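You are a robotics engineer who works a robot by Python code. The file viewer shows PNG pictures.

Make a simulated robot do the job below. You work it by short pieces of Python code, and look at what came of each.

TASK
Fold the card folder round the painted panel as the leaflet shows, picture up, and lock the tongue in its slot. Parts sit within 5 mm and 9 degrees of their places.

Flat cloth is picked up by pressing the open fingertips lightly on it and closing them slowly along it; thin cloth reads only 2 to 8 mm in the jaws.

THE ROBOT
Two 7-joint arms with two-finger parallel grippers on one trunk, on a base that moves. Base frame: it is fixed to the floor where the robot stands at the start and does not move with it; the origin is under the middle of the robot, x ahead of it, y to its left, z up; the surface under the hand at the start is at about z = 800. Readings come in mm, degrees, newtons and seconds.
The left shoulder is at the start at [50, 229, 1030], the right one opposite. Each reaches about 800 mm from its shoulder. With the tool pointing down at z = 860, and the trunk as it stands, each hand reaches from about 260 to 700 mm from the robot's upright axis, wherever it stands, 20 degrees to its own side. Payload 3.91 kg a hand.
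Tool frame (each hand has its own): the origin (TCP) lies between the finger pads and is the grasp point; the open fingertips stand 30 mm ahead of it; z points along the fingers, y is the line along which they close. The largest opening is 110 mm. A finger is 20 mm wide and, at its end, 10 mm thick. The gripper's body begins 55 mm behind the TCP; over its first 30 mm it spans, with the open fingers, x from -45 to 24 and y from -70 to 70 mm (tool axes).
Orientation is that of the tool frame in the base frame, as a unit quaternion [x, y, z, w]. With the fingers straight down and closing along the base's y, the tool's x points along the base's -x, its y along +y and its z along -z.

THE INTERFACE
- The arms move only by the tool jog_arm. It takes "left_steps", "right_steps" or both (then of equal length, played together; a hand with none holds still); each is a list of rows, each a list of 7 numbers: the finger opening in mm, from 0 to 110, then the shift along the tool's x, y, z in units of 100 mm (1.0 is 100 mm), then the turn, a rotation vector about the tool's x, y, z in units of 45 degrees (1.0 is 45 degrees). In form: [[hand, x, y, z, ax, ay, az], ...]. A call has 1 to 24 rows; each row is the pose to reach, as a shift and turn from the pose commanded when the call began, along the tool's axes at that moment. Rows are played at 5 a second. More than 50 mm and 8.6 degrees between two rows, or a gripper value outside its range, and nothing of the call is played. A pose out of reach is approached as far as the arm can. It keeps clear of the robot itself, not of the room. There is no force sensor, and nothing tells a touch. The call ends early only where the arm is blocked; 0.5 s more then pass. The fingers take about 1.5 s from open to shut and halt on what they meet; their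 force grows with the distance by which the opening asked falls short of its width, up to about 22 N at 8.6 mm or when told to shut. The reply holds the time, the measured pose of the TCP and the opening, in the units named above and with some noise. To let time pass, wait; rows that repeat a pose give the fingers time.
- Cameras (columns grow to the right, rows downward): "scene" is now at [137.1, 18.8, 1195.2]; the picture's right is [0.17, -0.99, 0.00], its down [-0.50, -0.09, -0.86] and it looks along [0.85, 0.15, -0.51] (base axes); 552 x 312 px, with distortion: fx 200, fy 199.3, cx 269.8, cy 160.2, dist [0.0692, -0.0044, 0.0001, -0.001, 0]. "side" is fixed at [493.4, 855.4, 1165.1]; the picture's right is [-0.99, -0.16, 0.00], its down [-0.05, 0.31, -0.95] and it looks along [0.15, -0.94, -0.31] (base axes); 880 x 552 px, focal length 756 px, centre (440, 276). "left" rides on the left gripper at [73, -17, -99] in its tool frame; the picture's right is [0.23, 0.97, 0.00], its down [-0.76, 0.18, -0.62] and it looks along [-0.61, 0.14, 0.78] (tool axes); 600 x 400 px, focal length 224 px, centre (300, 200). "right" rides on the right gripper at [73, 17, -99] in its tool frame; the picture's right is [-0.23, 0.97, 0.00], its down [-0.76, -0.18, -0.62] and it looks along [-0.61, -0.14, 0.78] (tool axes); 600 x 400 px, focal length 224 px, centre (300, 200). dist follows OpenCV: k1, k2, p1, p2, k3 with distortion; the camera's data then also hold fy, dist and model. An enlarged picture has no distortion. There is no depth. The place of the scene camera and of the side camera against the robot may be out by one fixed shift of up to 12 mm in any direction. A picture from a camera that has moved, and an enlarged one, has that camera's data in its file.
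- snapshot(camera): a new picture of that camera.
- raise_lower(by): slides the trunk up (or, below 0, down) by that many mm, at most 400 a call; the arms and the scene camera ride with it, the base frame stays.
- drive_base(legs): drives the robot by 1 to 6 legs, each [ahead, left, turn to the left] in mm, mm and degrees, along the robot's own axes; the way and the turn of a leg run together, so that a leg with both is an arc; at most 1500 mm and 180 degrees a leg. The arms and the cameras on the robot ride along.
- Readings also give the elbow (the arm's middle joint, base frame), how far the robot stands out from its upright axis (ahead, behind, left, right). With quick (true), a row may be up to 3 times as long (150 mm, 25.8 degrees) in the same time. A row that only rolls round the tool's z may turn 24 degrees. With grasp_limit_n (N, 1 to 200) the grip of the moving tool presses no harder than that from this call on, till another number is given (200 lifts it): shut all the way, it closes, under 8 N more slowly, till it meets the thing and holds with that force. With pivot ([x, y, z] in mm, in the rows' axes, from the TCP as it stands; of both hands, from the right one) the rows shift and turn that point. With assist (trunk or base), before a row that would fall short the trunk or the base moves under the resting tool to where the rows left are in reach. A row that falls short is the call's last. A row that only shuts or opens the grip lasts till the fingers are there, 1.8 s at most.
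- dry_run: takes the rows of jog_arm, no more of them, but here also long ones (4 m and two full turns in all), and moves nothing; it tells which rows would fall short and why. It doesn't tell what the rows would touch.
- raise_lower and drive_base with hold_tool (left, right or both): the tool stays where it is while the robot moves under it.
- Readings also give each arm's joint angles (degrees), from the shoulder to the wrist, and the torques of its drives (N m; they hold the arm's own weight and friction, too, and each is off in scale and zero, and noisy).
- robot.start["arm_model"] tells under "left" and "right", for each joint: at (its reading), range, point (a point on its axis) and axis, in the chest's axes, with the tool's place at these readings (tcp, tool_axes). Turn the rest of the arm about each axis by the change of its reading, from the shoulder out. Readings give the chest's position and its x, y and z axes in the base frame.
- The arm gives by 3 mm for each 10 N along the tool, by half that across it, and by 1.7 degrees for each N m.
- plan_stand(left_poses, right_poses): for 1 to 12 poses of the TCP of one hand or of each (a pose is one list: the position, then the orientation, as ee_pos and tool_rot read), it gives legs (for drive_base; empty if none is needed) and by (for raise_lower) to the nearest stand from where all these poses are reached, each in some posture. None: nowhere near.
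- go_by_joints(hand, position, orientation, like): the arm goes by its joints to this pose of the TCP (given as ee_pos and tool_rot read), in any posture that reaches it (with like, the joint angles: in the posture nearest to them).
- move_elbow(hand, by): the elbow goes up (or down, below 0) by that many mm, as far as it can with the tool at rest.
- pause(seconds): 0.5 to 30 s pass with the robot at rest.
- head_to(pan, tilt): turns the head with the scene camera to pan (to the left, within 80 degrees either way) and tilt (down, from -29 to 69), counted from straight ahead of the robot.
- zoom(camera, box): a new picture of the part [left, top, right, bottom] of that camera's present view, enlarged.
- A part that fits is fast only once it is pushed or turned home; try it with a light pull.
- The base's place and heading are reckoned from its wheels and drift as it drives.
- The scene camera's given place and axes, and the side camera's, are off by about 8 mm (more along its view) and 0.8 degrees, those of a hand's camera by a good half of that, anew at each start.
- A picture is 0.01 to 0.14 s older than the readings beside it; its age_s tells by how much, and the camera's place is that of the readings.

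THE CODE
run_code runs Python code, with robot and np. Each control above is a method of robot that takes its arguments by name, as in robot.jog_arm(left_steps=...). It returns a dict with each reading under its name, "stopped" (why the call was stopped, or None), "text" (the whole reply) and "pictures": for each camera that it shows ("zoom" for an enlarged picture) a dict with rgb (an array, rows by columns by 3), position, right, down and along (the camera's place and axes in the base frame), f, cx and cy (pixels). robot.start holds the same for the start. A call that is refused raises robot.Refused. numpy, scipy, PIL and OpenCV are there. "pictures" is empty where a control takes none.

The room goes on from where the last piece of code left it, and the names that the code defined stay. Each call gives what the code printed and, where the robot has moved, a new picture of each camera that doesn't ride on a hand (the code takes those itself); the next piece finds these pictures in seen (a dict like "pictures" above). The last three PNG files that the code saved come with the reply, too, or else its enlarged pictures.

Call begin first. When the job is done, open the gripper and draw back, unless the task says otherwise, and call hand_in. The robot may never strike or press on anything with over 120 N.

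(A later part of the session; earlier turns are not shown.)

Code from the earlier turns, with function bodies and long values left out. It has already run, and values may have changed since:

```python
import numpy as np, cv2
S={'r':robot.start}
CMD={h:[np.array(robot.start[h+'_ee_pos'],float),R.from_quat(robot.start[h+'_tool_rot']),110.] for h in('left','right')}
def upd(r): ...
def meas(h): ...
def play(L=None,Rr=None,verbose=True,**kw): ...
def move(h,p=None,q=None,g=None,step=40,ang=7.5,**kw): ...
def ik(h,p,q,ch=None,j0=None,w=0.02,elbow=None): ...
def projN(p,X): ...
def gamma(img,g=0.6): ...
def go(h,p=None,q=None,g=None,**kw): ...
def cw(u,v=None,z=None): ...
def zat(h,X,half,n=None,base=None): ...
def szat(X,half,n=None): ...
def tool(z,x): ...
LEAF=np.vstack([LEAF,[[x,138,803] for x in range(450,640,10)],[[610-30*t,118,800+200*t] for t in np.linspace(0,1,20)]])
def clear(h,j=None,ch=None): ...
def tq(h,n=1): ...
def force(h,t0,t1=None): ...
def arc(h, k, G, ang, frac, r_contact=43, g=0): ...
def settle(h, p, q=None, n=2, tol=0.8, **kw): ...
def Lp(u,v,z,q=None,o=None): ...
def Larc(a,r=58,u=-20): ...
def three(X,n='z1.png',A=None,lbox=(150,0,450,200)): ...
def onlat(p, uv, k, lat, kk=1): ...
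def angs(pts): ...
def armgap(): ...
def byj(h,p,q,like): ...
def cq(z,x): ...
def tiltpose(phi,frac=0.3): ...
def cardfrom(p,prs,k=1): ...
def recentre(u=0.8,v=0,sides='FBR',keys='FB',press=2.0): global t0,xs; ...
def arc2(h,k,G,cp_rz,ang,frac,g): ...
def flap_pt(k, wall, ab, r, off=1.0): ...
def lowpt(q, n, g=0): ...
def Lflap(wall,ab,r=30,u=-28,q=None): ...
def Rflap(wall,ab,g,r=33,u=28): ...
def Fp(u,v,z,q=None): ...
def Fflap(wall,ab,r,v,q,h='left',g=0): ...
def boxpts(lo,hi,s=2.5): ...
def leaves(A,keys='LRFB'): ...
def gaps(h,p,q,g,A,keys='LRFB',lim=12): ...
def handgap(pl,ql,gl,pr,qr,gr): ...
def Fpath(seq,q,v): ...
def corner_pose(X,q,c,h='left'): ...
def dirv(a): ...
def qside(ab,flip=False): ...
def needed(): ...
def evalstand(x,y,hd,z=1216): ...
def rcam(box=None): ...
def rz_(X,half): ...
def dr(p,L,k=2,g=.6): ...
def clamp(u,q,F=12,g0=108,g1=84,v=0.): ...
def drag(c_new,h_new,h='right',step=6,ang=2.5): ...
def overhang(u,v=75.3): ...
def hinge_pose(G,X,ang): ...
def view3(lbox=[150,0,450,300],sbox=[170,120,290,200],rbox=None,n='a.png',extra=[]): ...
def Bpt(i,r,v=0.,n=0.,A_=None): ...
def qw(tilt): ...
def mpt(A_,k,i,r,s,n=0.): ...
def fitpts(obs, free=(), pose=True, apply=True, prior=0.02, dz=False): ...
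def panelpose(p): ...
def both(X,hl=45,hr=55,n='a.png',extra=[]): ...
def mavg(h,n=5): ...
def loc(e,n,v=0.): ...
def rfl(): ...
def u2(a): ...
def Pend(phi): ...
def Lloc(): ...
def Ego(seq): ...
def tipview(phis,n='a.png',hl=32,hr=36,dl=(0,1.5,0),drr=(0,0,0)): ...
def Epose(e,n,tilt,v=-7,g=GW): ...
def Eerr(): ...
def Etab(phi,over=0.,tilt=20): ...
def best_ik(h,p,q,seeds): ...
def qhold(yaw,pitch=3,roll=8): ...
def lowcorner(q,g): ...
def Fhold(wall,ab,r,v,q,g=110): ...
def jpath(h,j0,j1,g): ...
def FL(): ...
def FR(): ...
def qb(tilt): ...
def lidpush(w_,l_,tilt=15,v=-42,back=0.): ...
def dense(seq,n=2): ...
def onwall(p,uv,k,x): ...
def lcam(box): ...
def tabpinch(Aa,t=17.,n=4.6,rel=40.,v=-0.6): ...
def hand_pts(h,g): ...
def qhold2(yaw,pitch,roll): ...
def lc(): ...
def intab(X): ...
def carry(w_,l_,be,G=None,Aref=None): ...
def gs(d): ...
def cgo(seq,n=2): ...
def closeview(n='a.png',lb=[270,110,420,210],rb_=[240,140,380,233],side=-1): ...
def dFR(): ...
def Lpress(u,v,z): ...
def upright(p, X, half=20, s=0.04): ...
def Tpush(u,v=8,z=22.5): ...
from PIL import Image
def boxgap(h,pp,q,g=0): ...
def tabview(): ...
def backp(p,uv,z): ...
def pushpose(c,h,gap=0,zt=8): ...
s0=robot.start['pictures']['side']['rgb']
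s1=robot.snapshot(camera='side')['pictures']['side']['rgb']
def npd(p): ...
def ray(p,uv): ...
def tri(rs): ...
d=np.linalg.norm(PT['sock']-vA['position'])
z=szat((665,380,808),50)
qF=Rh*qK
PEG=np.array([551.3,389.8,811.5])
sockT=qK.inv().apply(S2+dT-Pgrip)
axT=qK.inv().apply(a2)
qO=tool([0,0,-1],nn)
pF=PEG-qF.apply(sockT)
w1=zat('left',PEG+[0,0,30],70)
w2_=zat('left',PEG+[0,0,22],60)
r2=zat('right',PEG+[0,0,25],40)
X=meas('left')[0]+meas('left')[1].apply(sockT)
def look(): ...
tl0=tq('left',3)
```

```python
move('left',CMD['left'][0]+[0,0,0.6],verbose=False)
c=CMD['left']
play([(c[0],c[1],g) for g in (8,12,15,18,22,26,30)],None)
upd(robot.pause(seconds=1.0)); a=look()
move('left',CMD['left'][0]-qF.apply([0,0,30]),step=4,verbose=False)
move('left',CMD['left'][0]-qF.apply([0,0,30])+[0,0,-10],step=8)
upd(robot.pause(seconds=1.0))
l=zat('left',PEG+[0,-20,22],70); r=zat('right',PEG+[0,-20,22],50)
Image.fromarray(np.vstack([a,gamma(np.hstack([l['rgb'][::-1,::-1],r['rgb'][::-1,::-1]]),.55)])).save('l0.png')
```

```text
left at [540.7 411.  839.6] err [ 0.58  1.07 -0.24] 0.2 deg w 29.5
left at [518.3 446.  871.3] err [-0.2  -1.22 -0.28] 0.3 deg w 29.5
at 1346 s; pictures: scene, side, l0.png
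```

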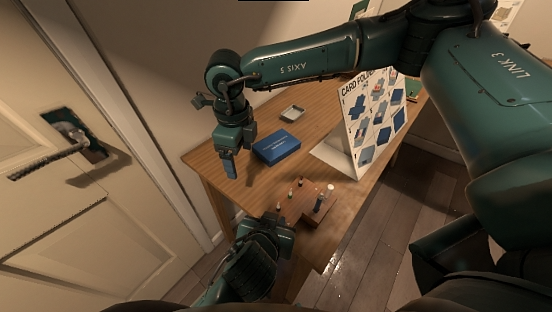

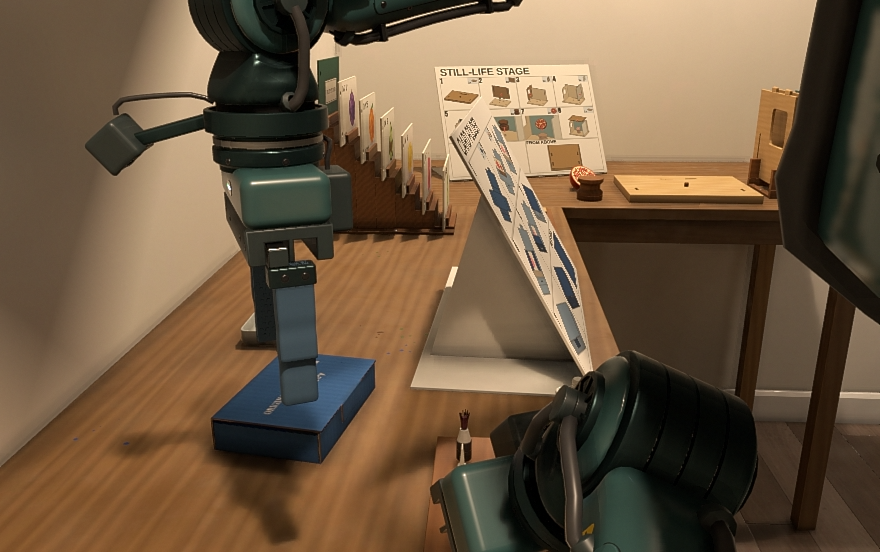

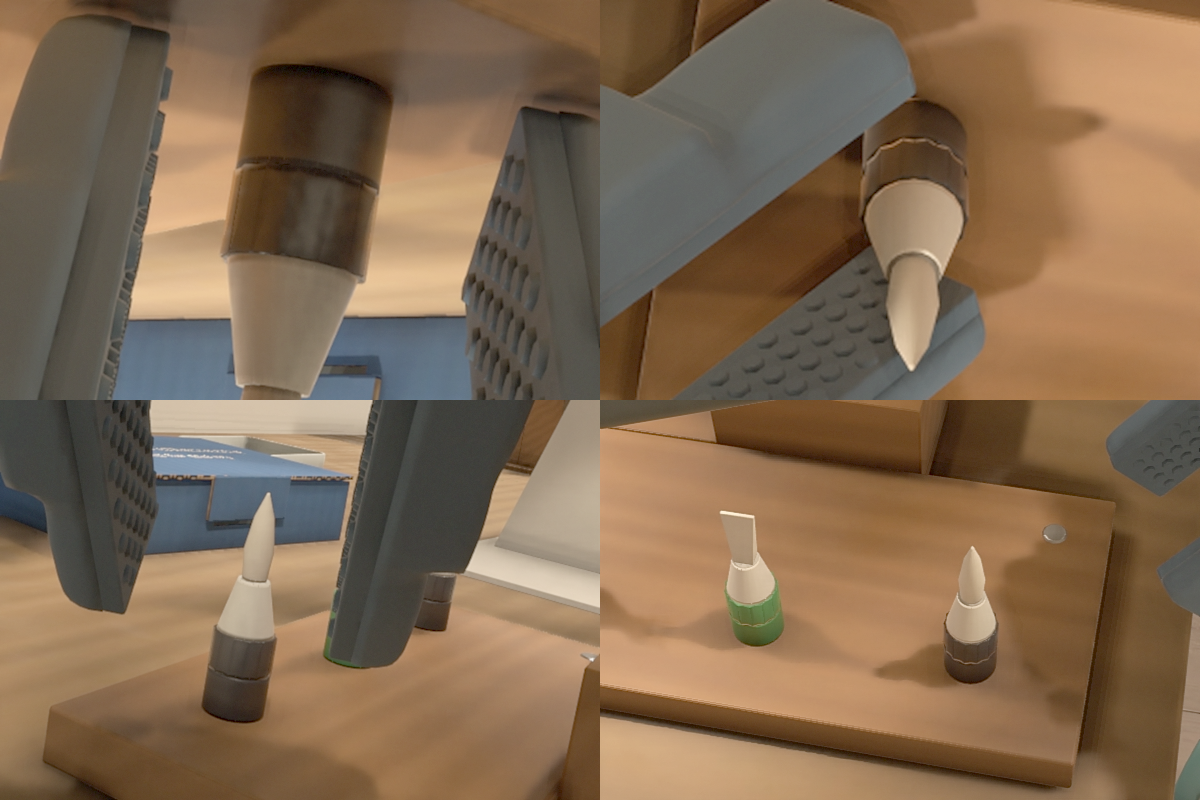

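```python
l=zat('left',cw(-52,0,17),22); lk=gamma(l['rgb'][::-1,::-1],.55)
go('left',CMD['left'][0]+np.array([-30,70,50]),None,90,step=15,grasp_limit_n=200)
l=zat('left',cw(-52,0,17),35); lk2=gamma(l['rgb'][::-1,::-1],.55)
go('left',(470,600,930),None,90)
go('right',(640,420,1100),qO,90); print(clear('right'))
upd(robot.pause(seconds=10))
s1=robot.snapshot(camera='side')['pictures']['side']['rgb']
d=np.abs(cv2.GaussianBlur(s0,(3,3),0).astype(int)-cv2.GaussianBlur(s1,(3,3),0).astype(int)).max(2)
Image.fromarray(np.vstack([np.hstack([s0,s1]),np.hstack([cv2.addWeighted(s0,.5,s1,.5,0),np.dstack([np.clip(d*3,0,255).astype(np.uint8)]*3)])])).save('l0.png')
Image.fromarray(np.hstack([lk,lk2])).save('l1.png')
z=szat(cw(0,30,17),100); Image.fromarray(gamma(z['rgb'],.55)).save('l2.png')
```

```text
Traceback (most recent call last):
  File "code239", line 2, in <module>
    go('left',CMD['left'][0]+np.array([-30,70,50]),None,90,step=15,grasp_limit_n=200)
    ~~^^^^^^^^^^^^^^^^^^^^^^^^^^^^^^^^^^^^^^^^^^^^^^^^^^^^^^^^^^^^^^^^^^^^^^^^^^^^^^^
  File "code21", line 17, in go
    if 'every row' not in tx: raise RuntimeError(tx)
                              ^^^^^^^^^^^^^^^^^^^^^^
RuntimeError: left hand would fall short: row 1 (row 1: the arm would meet the robot's body; short by 23.0 mm and 0.0 degrees; the last pose is in reach with the trunk moved by 50.0 mm; with assist the robot looks for a place from which the rows are in reach)
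at 1346 s; pictures: scene, side, 2672_zoom.png
```

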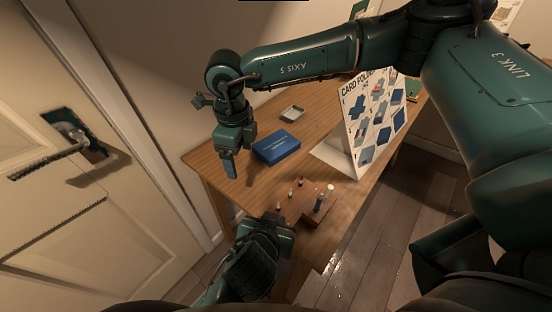

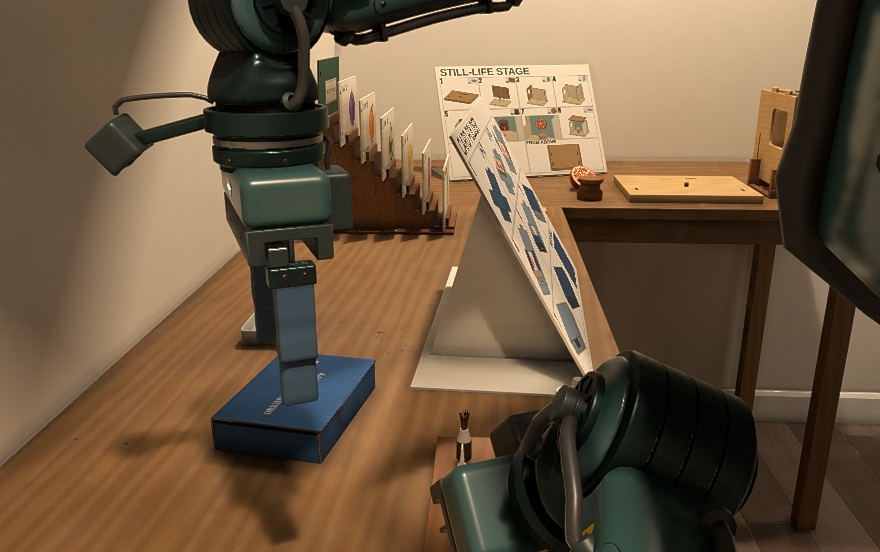

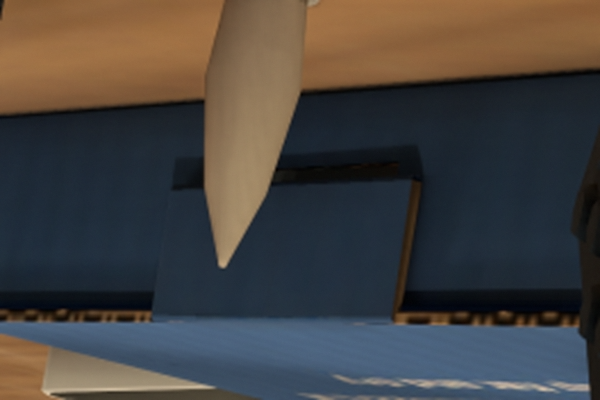

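```python
go('right',(680,380,1090),qO,90); print(clear('right'))
go('left',(525,475,925),None,30,step=15)
go('left',(580,560,945),None,90,grasp_limit_n=200)
l=zat('left',cw(-52,0,17),30); lk2=gamma(l['rgb'][::-1,::-1],.55)
go('left',(650,620,945),None,90)
upd(robot.pause(seconds=10))
s1=robot.snapshot(camera='side')['pictures']['side']['rgb']
d=np.abs(cv2.GaussianBlur(s0,(3,3),0).astype(int)-cv2.GaussianBlur(s1,(3,3),0).astype(int)).max(2)
Image.fromarray(np.vstack([np.hstack([s0,s1]),np.hstack([cv2.addWeighted(s0,.5,s1,.5,0),np.dstack([np.clip(d*3,0,255).astype(np.uint8)]*3)])])).save('l0.png')
Image.fromarray(np.hstack([lk,lk2])).save('l1.png')
z=szat(cw(0,30,17),100); Image.fromarray(gamma(z['rgb'],.55)).save('l2.png')
```

```text
right at [ 681.1  381.  1089.7] err [ 1.1  1.  -0.3] 0.1 deg w 89.8
   elbow [426.9, 215.3, 1271.6] j [106.8, 35.0, -98.6, 92.8, -76.1, 90.4, 6.3]
{'upper': 219, 'fore': 217, 'wrist': 228, 'body': 197, 'cam': 306, 'camz': 1164, 'elbow': array([ 428.,  216., 1271.])}
left at [524.3 474.4 924.2] err [-0.7 -0.6 -0.8] 0.3 deg w 29.5
   elbow [488.7, 847.6, 901.6] j [15.8, 2.1, -67.8, 122.0, -7.6, -86.1, 30.4]
left at [581.1 557.  944.4] err [ 1.1 -3.  -0.6] 0.2 deg w 89.6
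   elbow [522.8, 928.4, 915.9] j [16.1, 17.7, -56.3, 135.8, 5.7, -86.1, 26.6]
left at [651.3 618.1 944.2] err [ 1.3 -1.9 -0.8] 0.2 deg w 89.6
   elbow [539.5, 1005.4, 943.6] j [15.9, 32.7, -42.3, 136.3, 23.2, -76.1, 21.2]
at 1360 s; pictures: scene, side, l0.png, l1.png, l2.png
```

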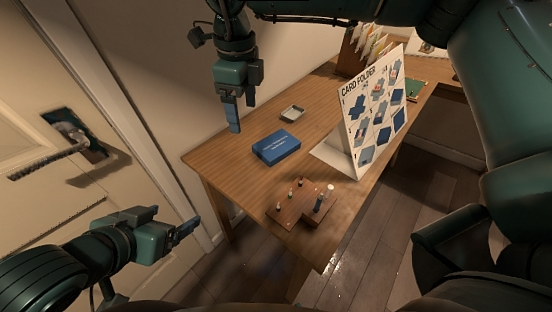

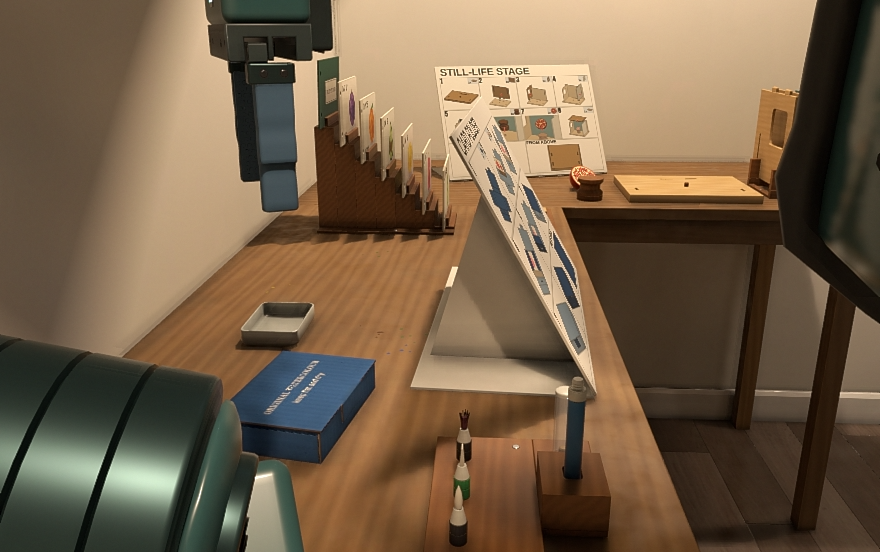

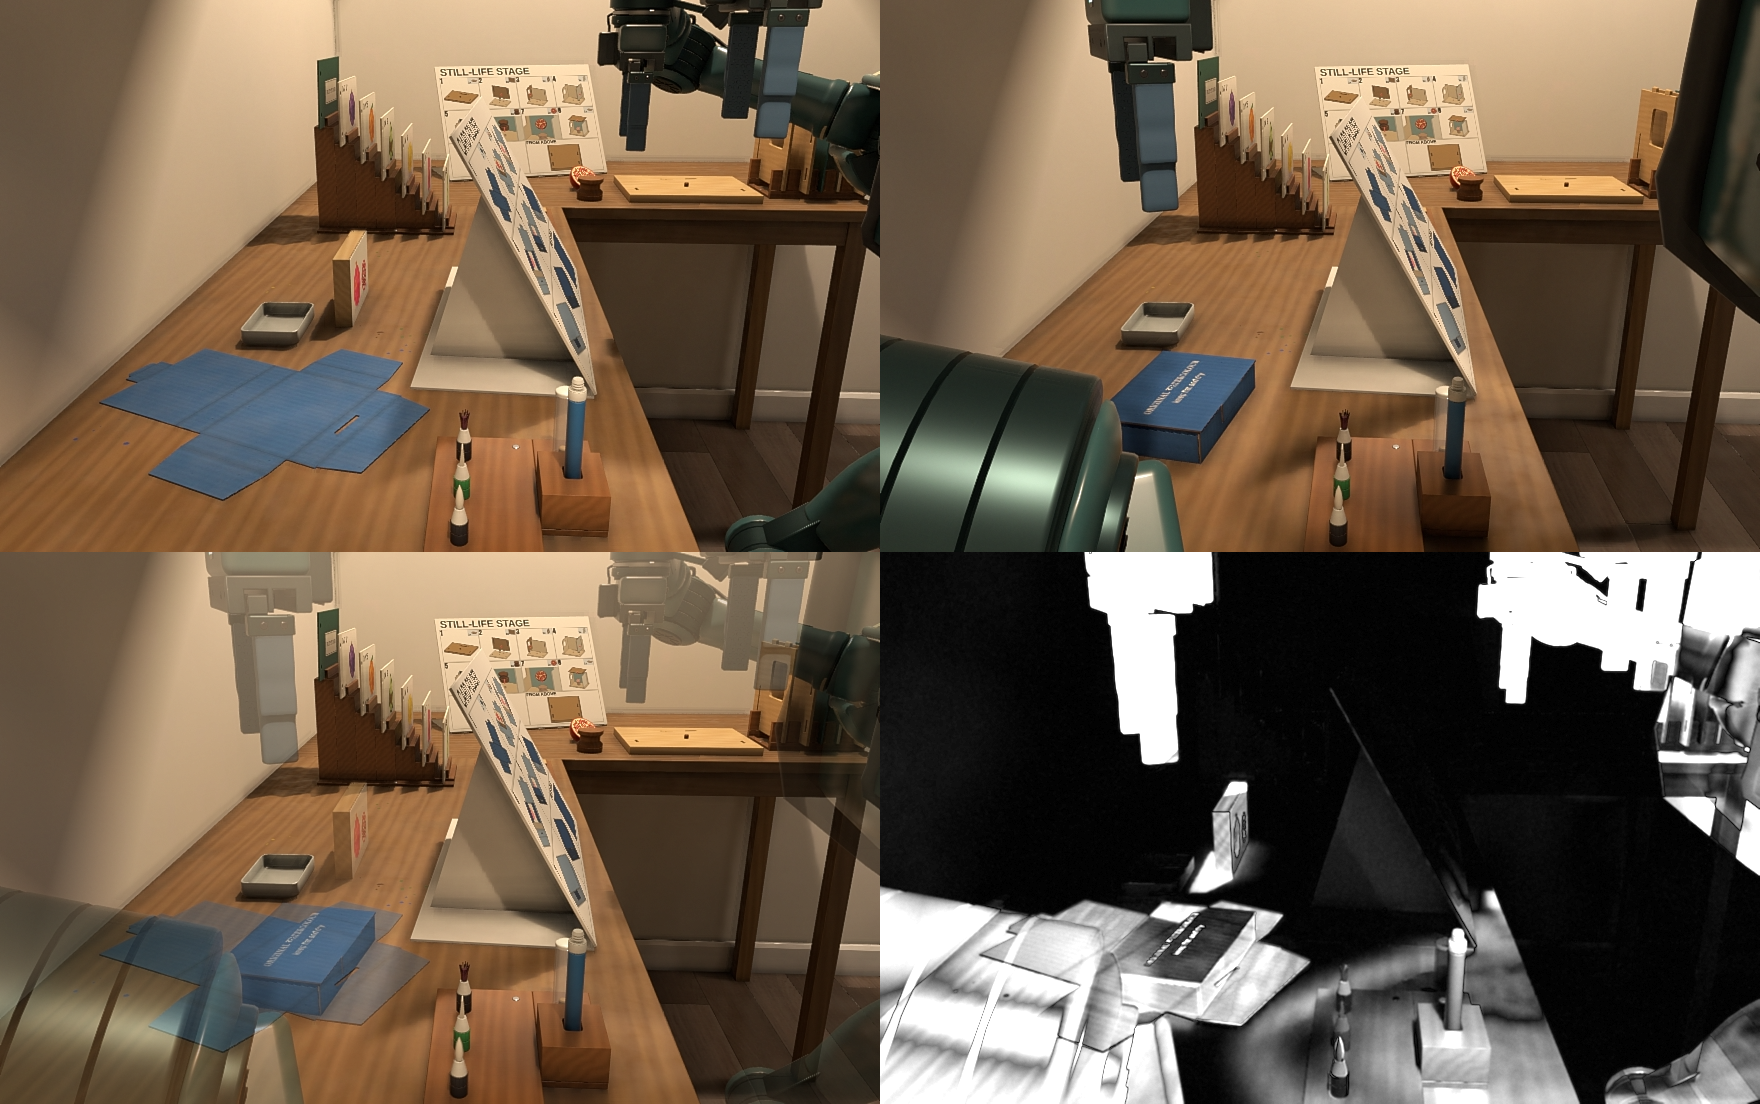

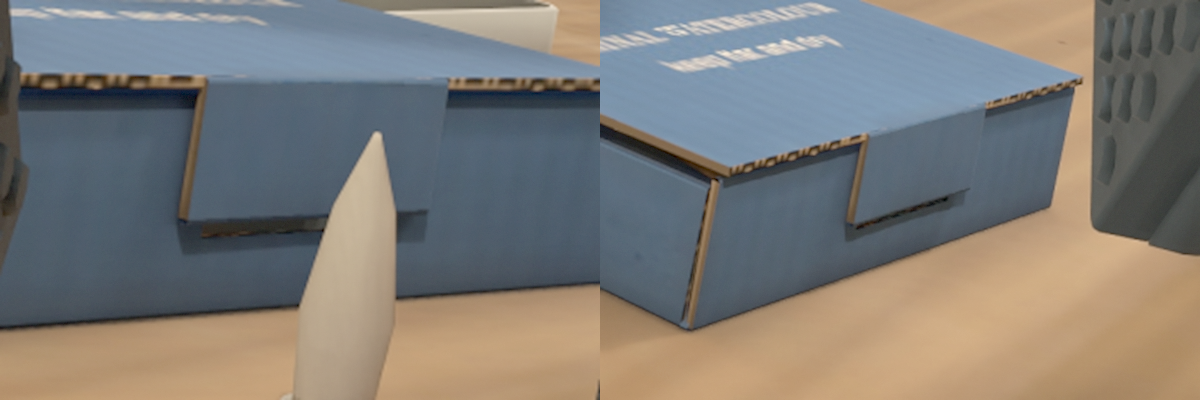

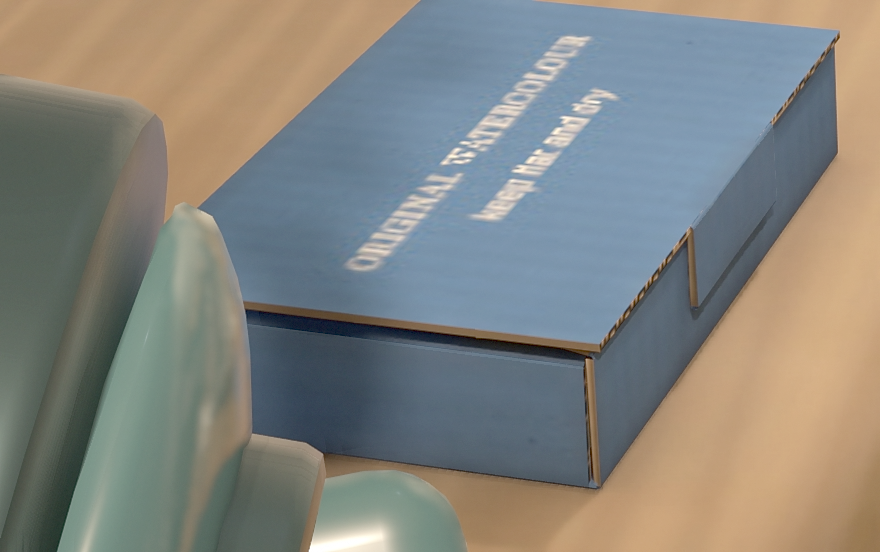

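```python
qE=tool([0,0,-1],[0,-1,0])
j=np.array(S['r']['right_joint angles'],float); j[6]+=100
for p_ in [(720,300,1050),(750,220,1020),(760,170,1010),(760,140,1010)]:
    j,er,_=ik('right',np.array(p_,float),qE,j0=j,w=0.01); print(p_,round(er,1),j.round(),clear('right',j))
print(LEAF if np.size(LEAF)<20 else np.shape(LEAF))
```

```text
(720, 300, 1050) 0.0 [ 101.   35. -101.   77.  -80.   88.  110.] {'upper': 198, 'fore': 170, 'wrist': 166, 'body': 156, 'cam': 131, 'camz': 1125, 'elbow': array([ 432.,  213., 1246.])}
(750, 220, 1020) 0.0 [ 100.   31. -110.   56.  -75.   83.   92.] {'upper': 186, 'fore': 135, 'wrist': 129, 'body': 100, 'cam': 115, 'camz': 1095, 'elbow': array([ 451.,  228., 1240.])}
(760, 170, 1010) 0.0 [  97.   26. -112.   38.  -71.   84.   79.] {'upper': 173, 'fore': 118, 'wrist': 119, 'body': 80, 'cam': 119, 'camz': 1085, 'elbow': array([ 470.,  244., 1226.])}
(760, 140, 1010) 0.0 [  95.   22. -112.   24.  -70.   86.   70.] {'upper': 165, 'fore': 111, 'wrist': 116, 'body': 72, 'cam': 118, 'camz': 1085, 'elbow': array([ 485.,  260., 1214.])}
(699, 3)
at 1360 s; pictures: none, as the robot has not moved
```

```python
go('right',(720,330,1070),qE,90)
go('right',(755,220,1020),qE,step=25)
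go('right',(762,150,1000),qE,step=20); print(clear('right'))
upd(robot.pause(seconds=0.5))
z=zat('right',cw(0,-70,17),75); Image.fromarray(cv2.resize(gamma(z['rgb'],.55),None,fx=2,fy=2,interpolation=cv2.INTER_CUBIC)).save('l0.png')
go('right',(755,220,1030),qE,step=20)
go('right',(660,400,1090),qE,step=25); print(clear('right'))
upd(robot.pause(seconds=2))
z=szat(cw(-54,0,17),40); Image.fromarray(gamma(z['rgb'],.5)).save('l2.png')
```

```text
right at [ 718.6  329.5 1070. ] err [-1.4 -0.5  0. ] 0.2 deg w 89.8
   elbow [438.9, 226.7, 1280.7] j [109.1, 31.8, -109.1, 78.7, -72.1, 85.0, 113.0]
right at [ 753.7  220.3 1019.2] err [-1.3  0.3 -0.8] 0.4 deg w 89.8
   elbow [452.8, 233.0, 1241.8] j [99.8, 29.7, -109.7, 53.3, -73.9, 83.6, 90.6]
right at [759.3 149.4 999.1] err [-2.7 -0.6 -0.9] 0.4 deg w 89.8
   elbow [481.9, 257.6, 1212.0] j [93.5, 23.5, -108.5, 27.6, -73.0, 85.4, 72.4]
{'upper': 161, 'fore': 104, 'wrist': 116, 'body': 73, 'cam': 116, 'camz': 1073, 'elbow': array([ 481.,  255., 1209.])}
right at [ 751.9  219.4 1030.8] err [-3.1 -0.6  0.8] 0.2 deg w 89.8
   elbow [452.5, 231.8, 1241.8] j [100.6, 29.8, -108.8, 53.4, -74.4, 85.0, 90.9]
right at [ 660.5  400.6 1090.7] err [0.5 0.6 0.7] 0.3 deg w 89.8
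   elbow [416.9, 224.5, 1307.0] j [115.2, 34.3, -108.2, 98.6, -69.7, 83.9, 129.3]
{'upper': 252, 'fore': 245, 'wrist': 241, 'body': 249, 'cam': 200, 'camz': 1165, 'elbow': array([ 418.,  223., 1305.])}
at 1373 s; pictures: scene, side, l0.png, l2.png
```

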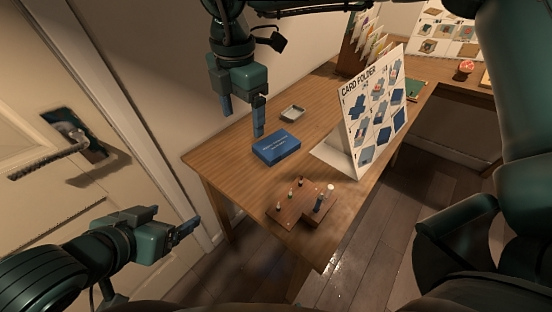

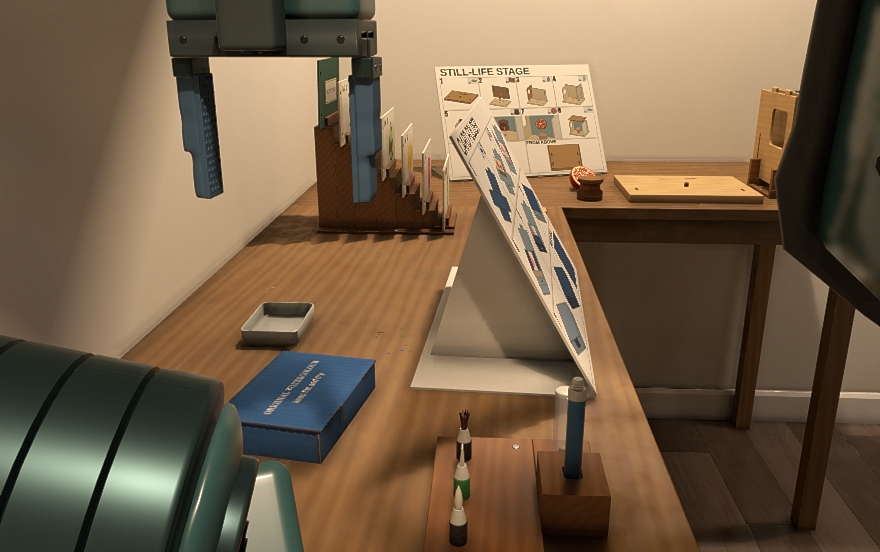

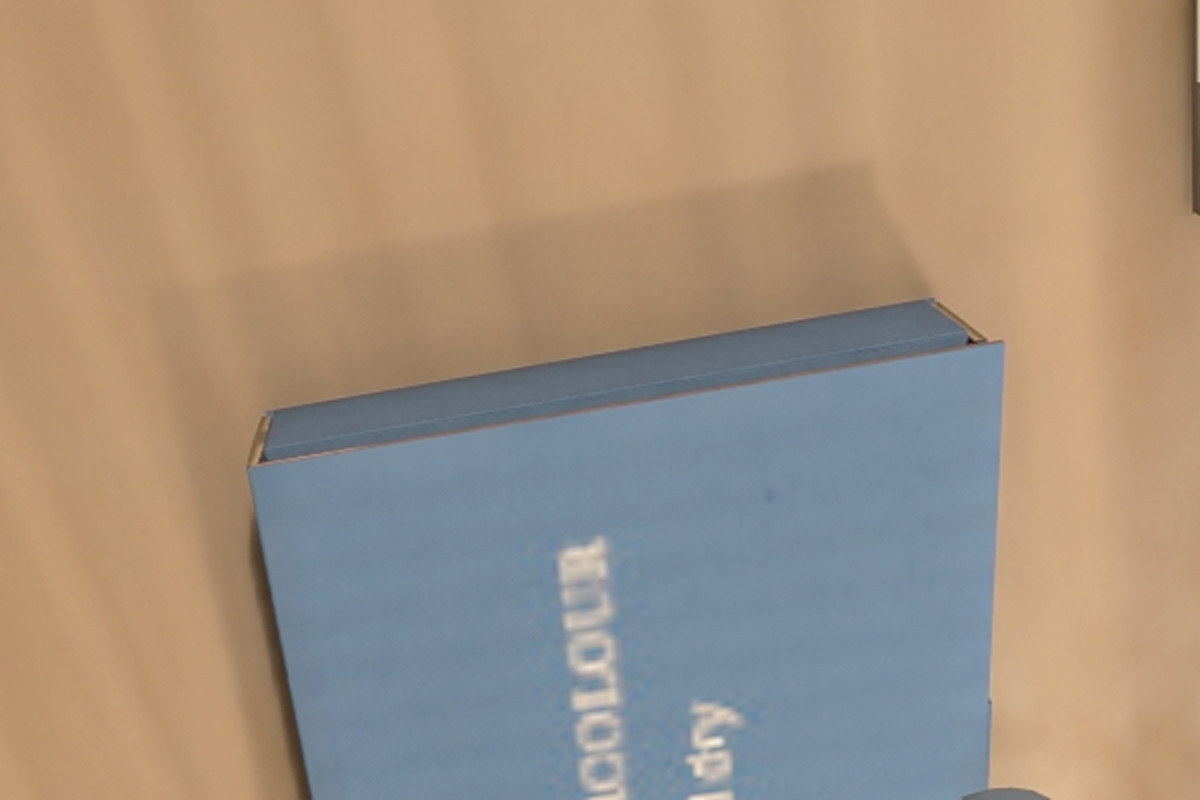

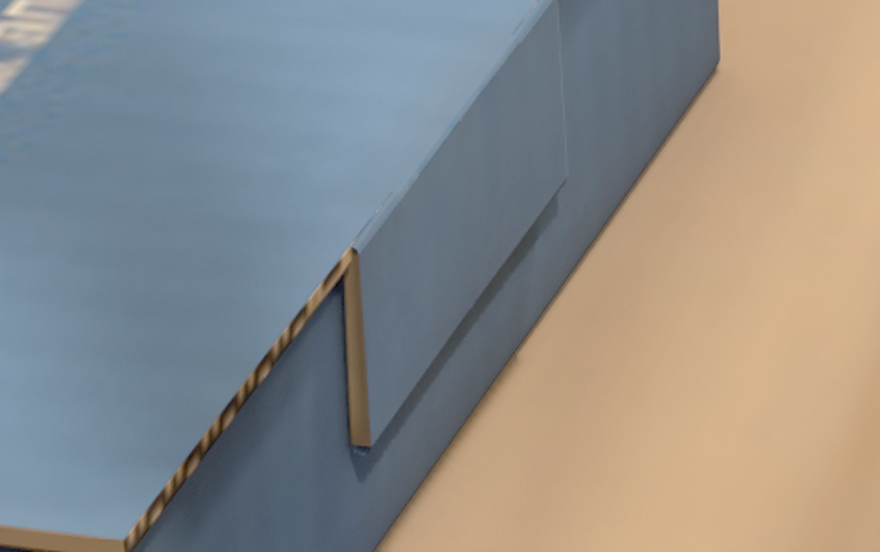

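Request:
hand_in()

```text
Handed in.
```

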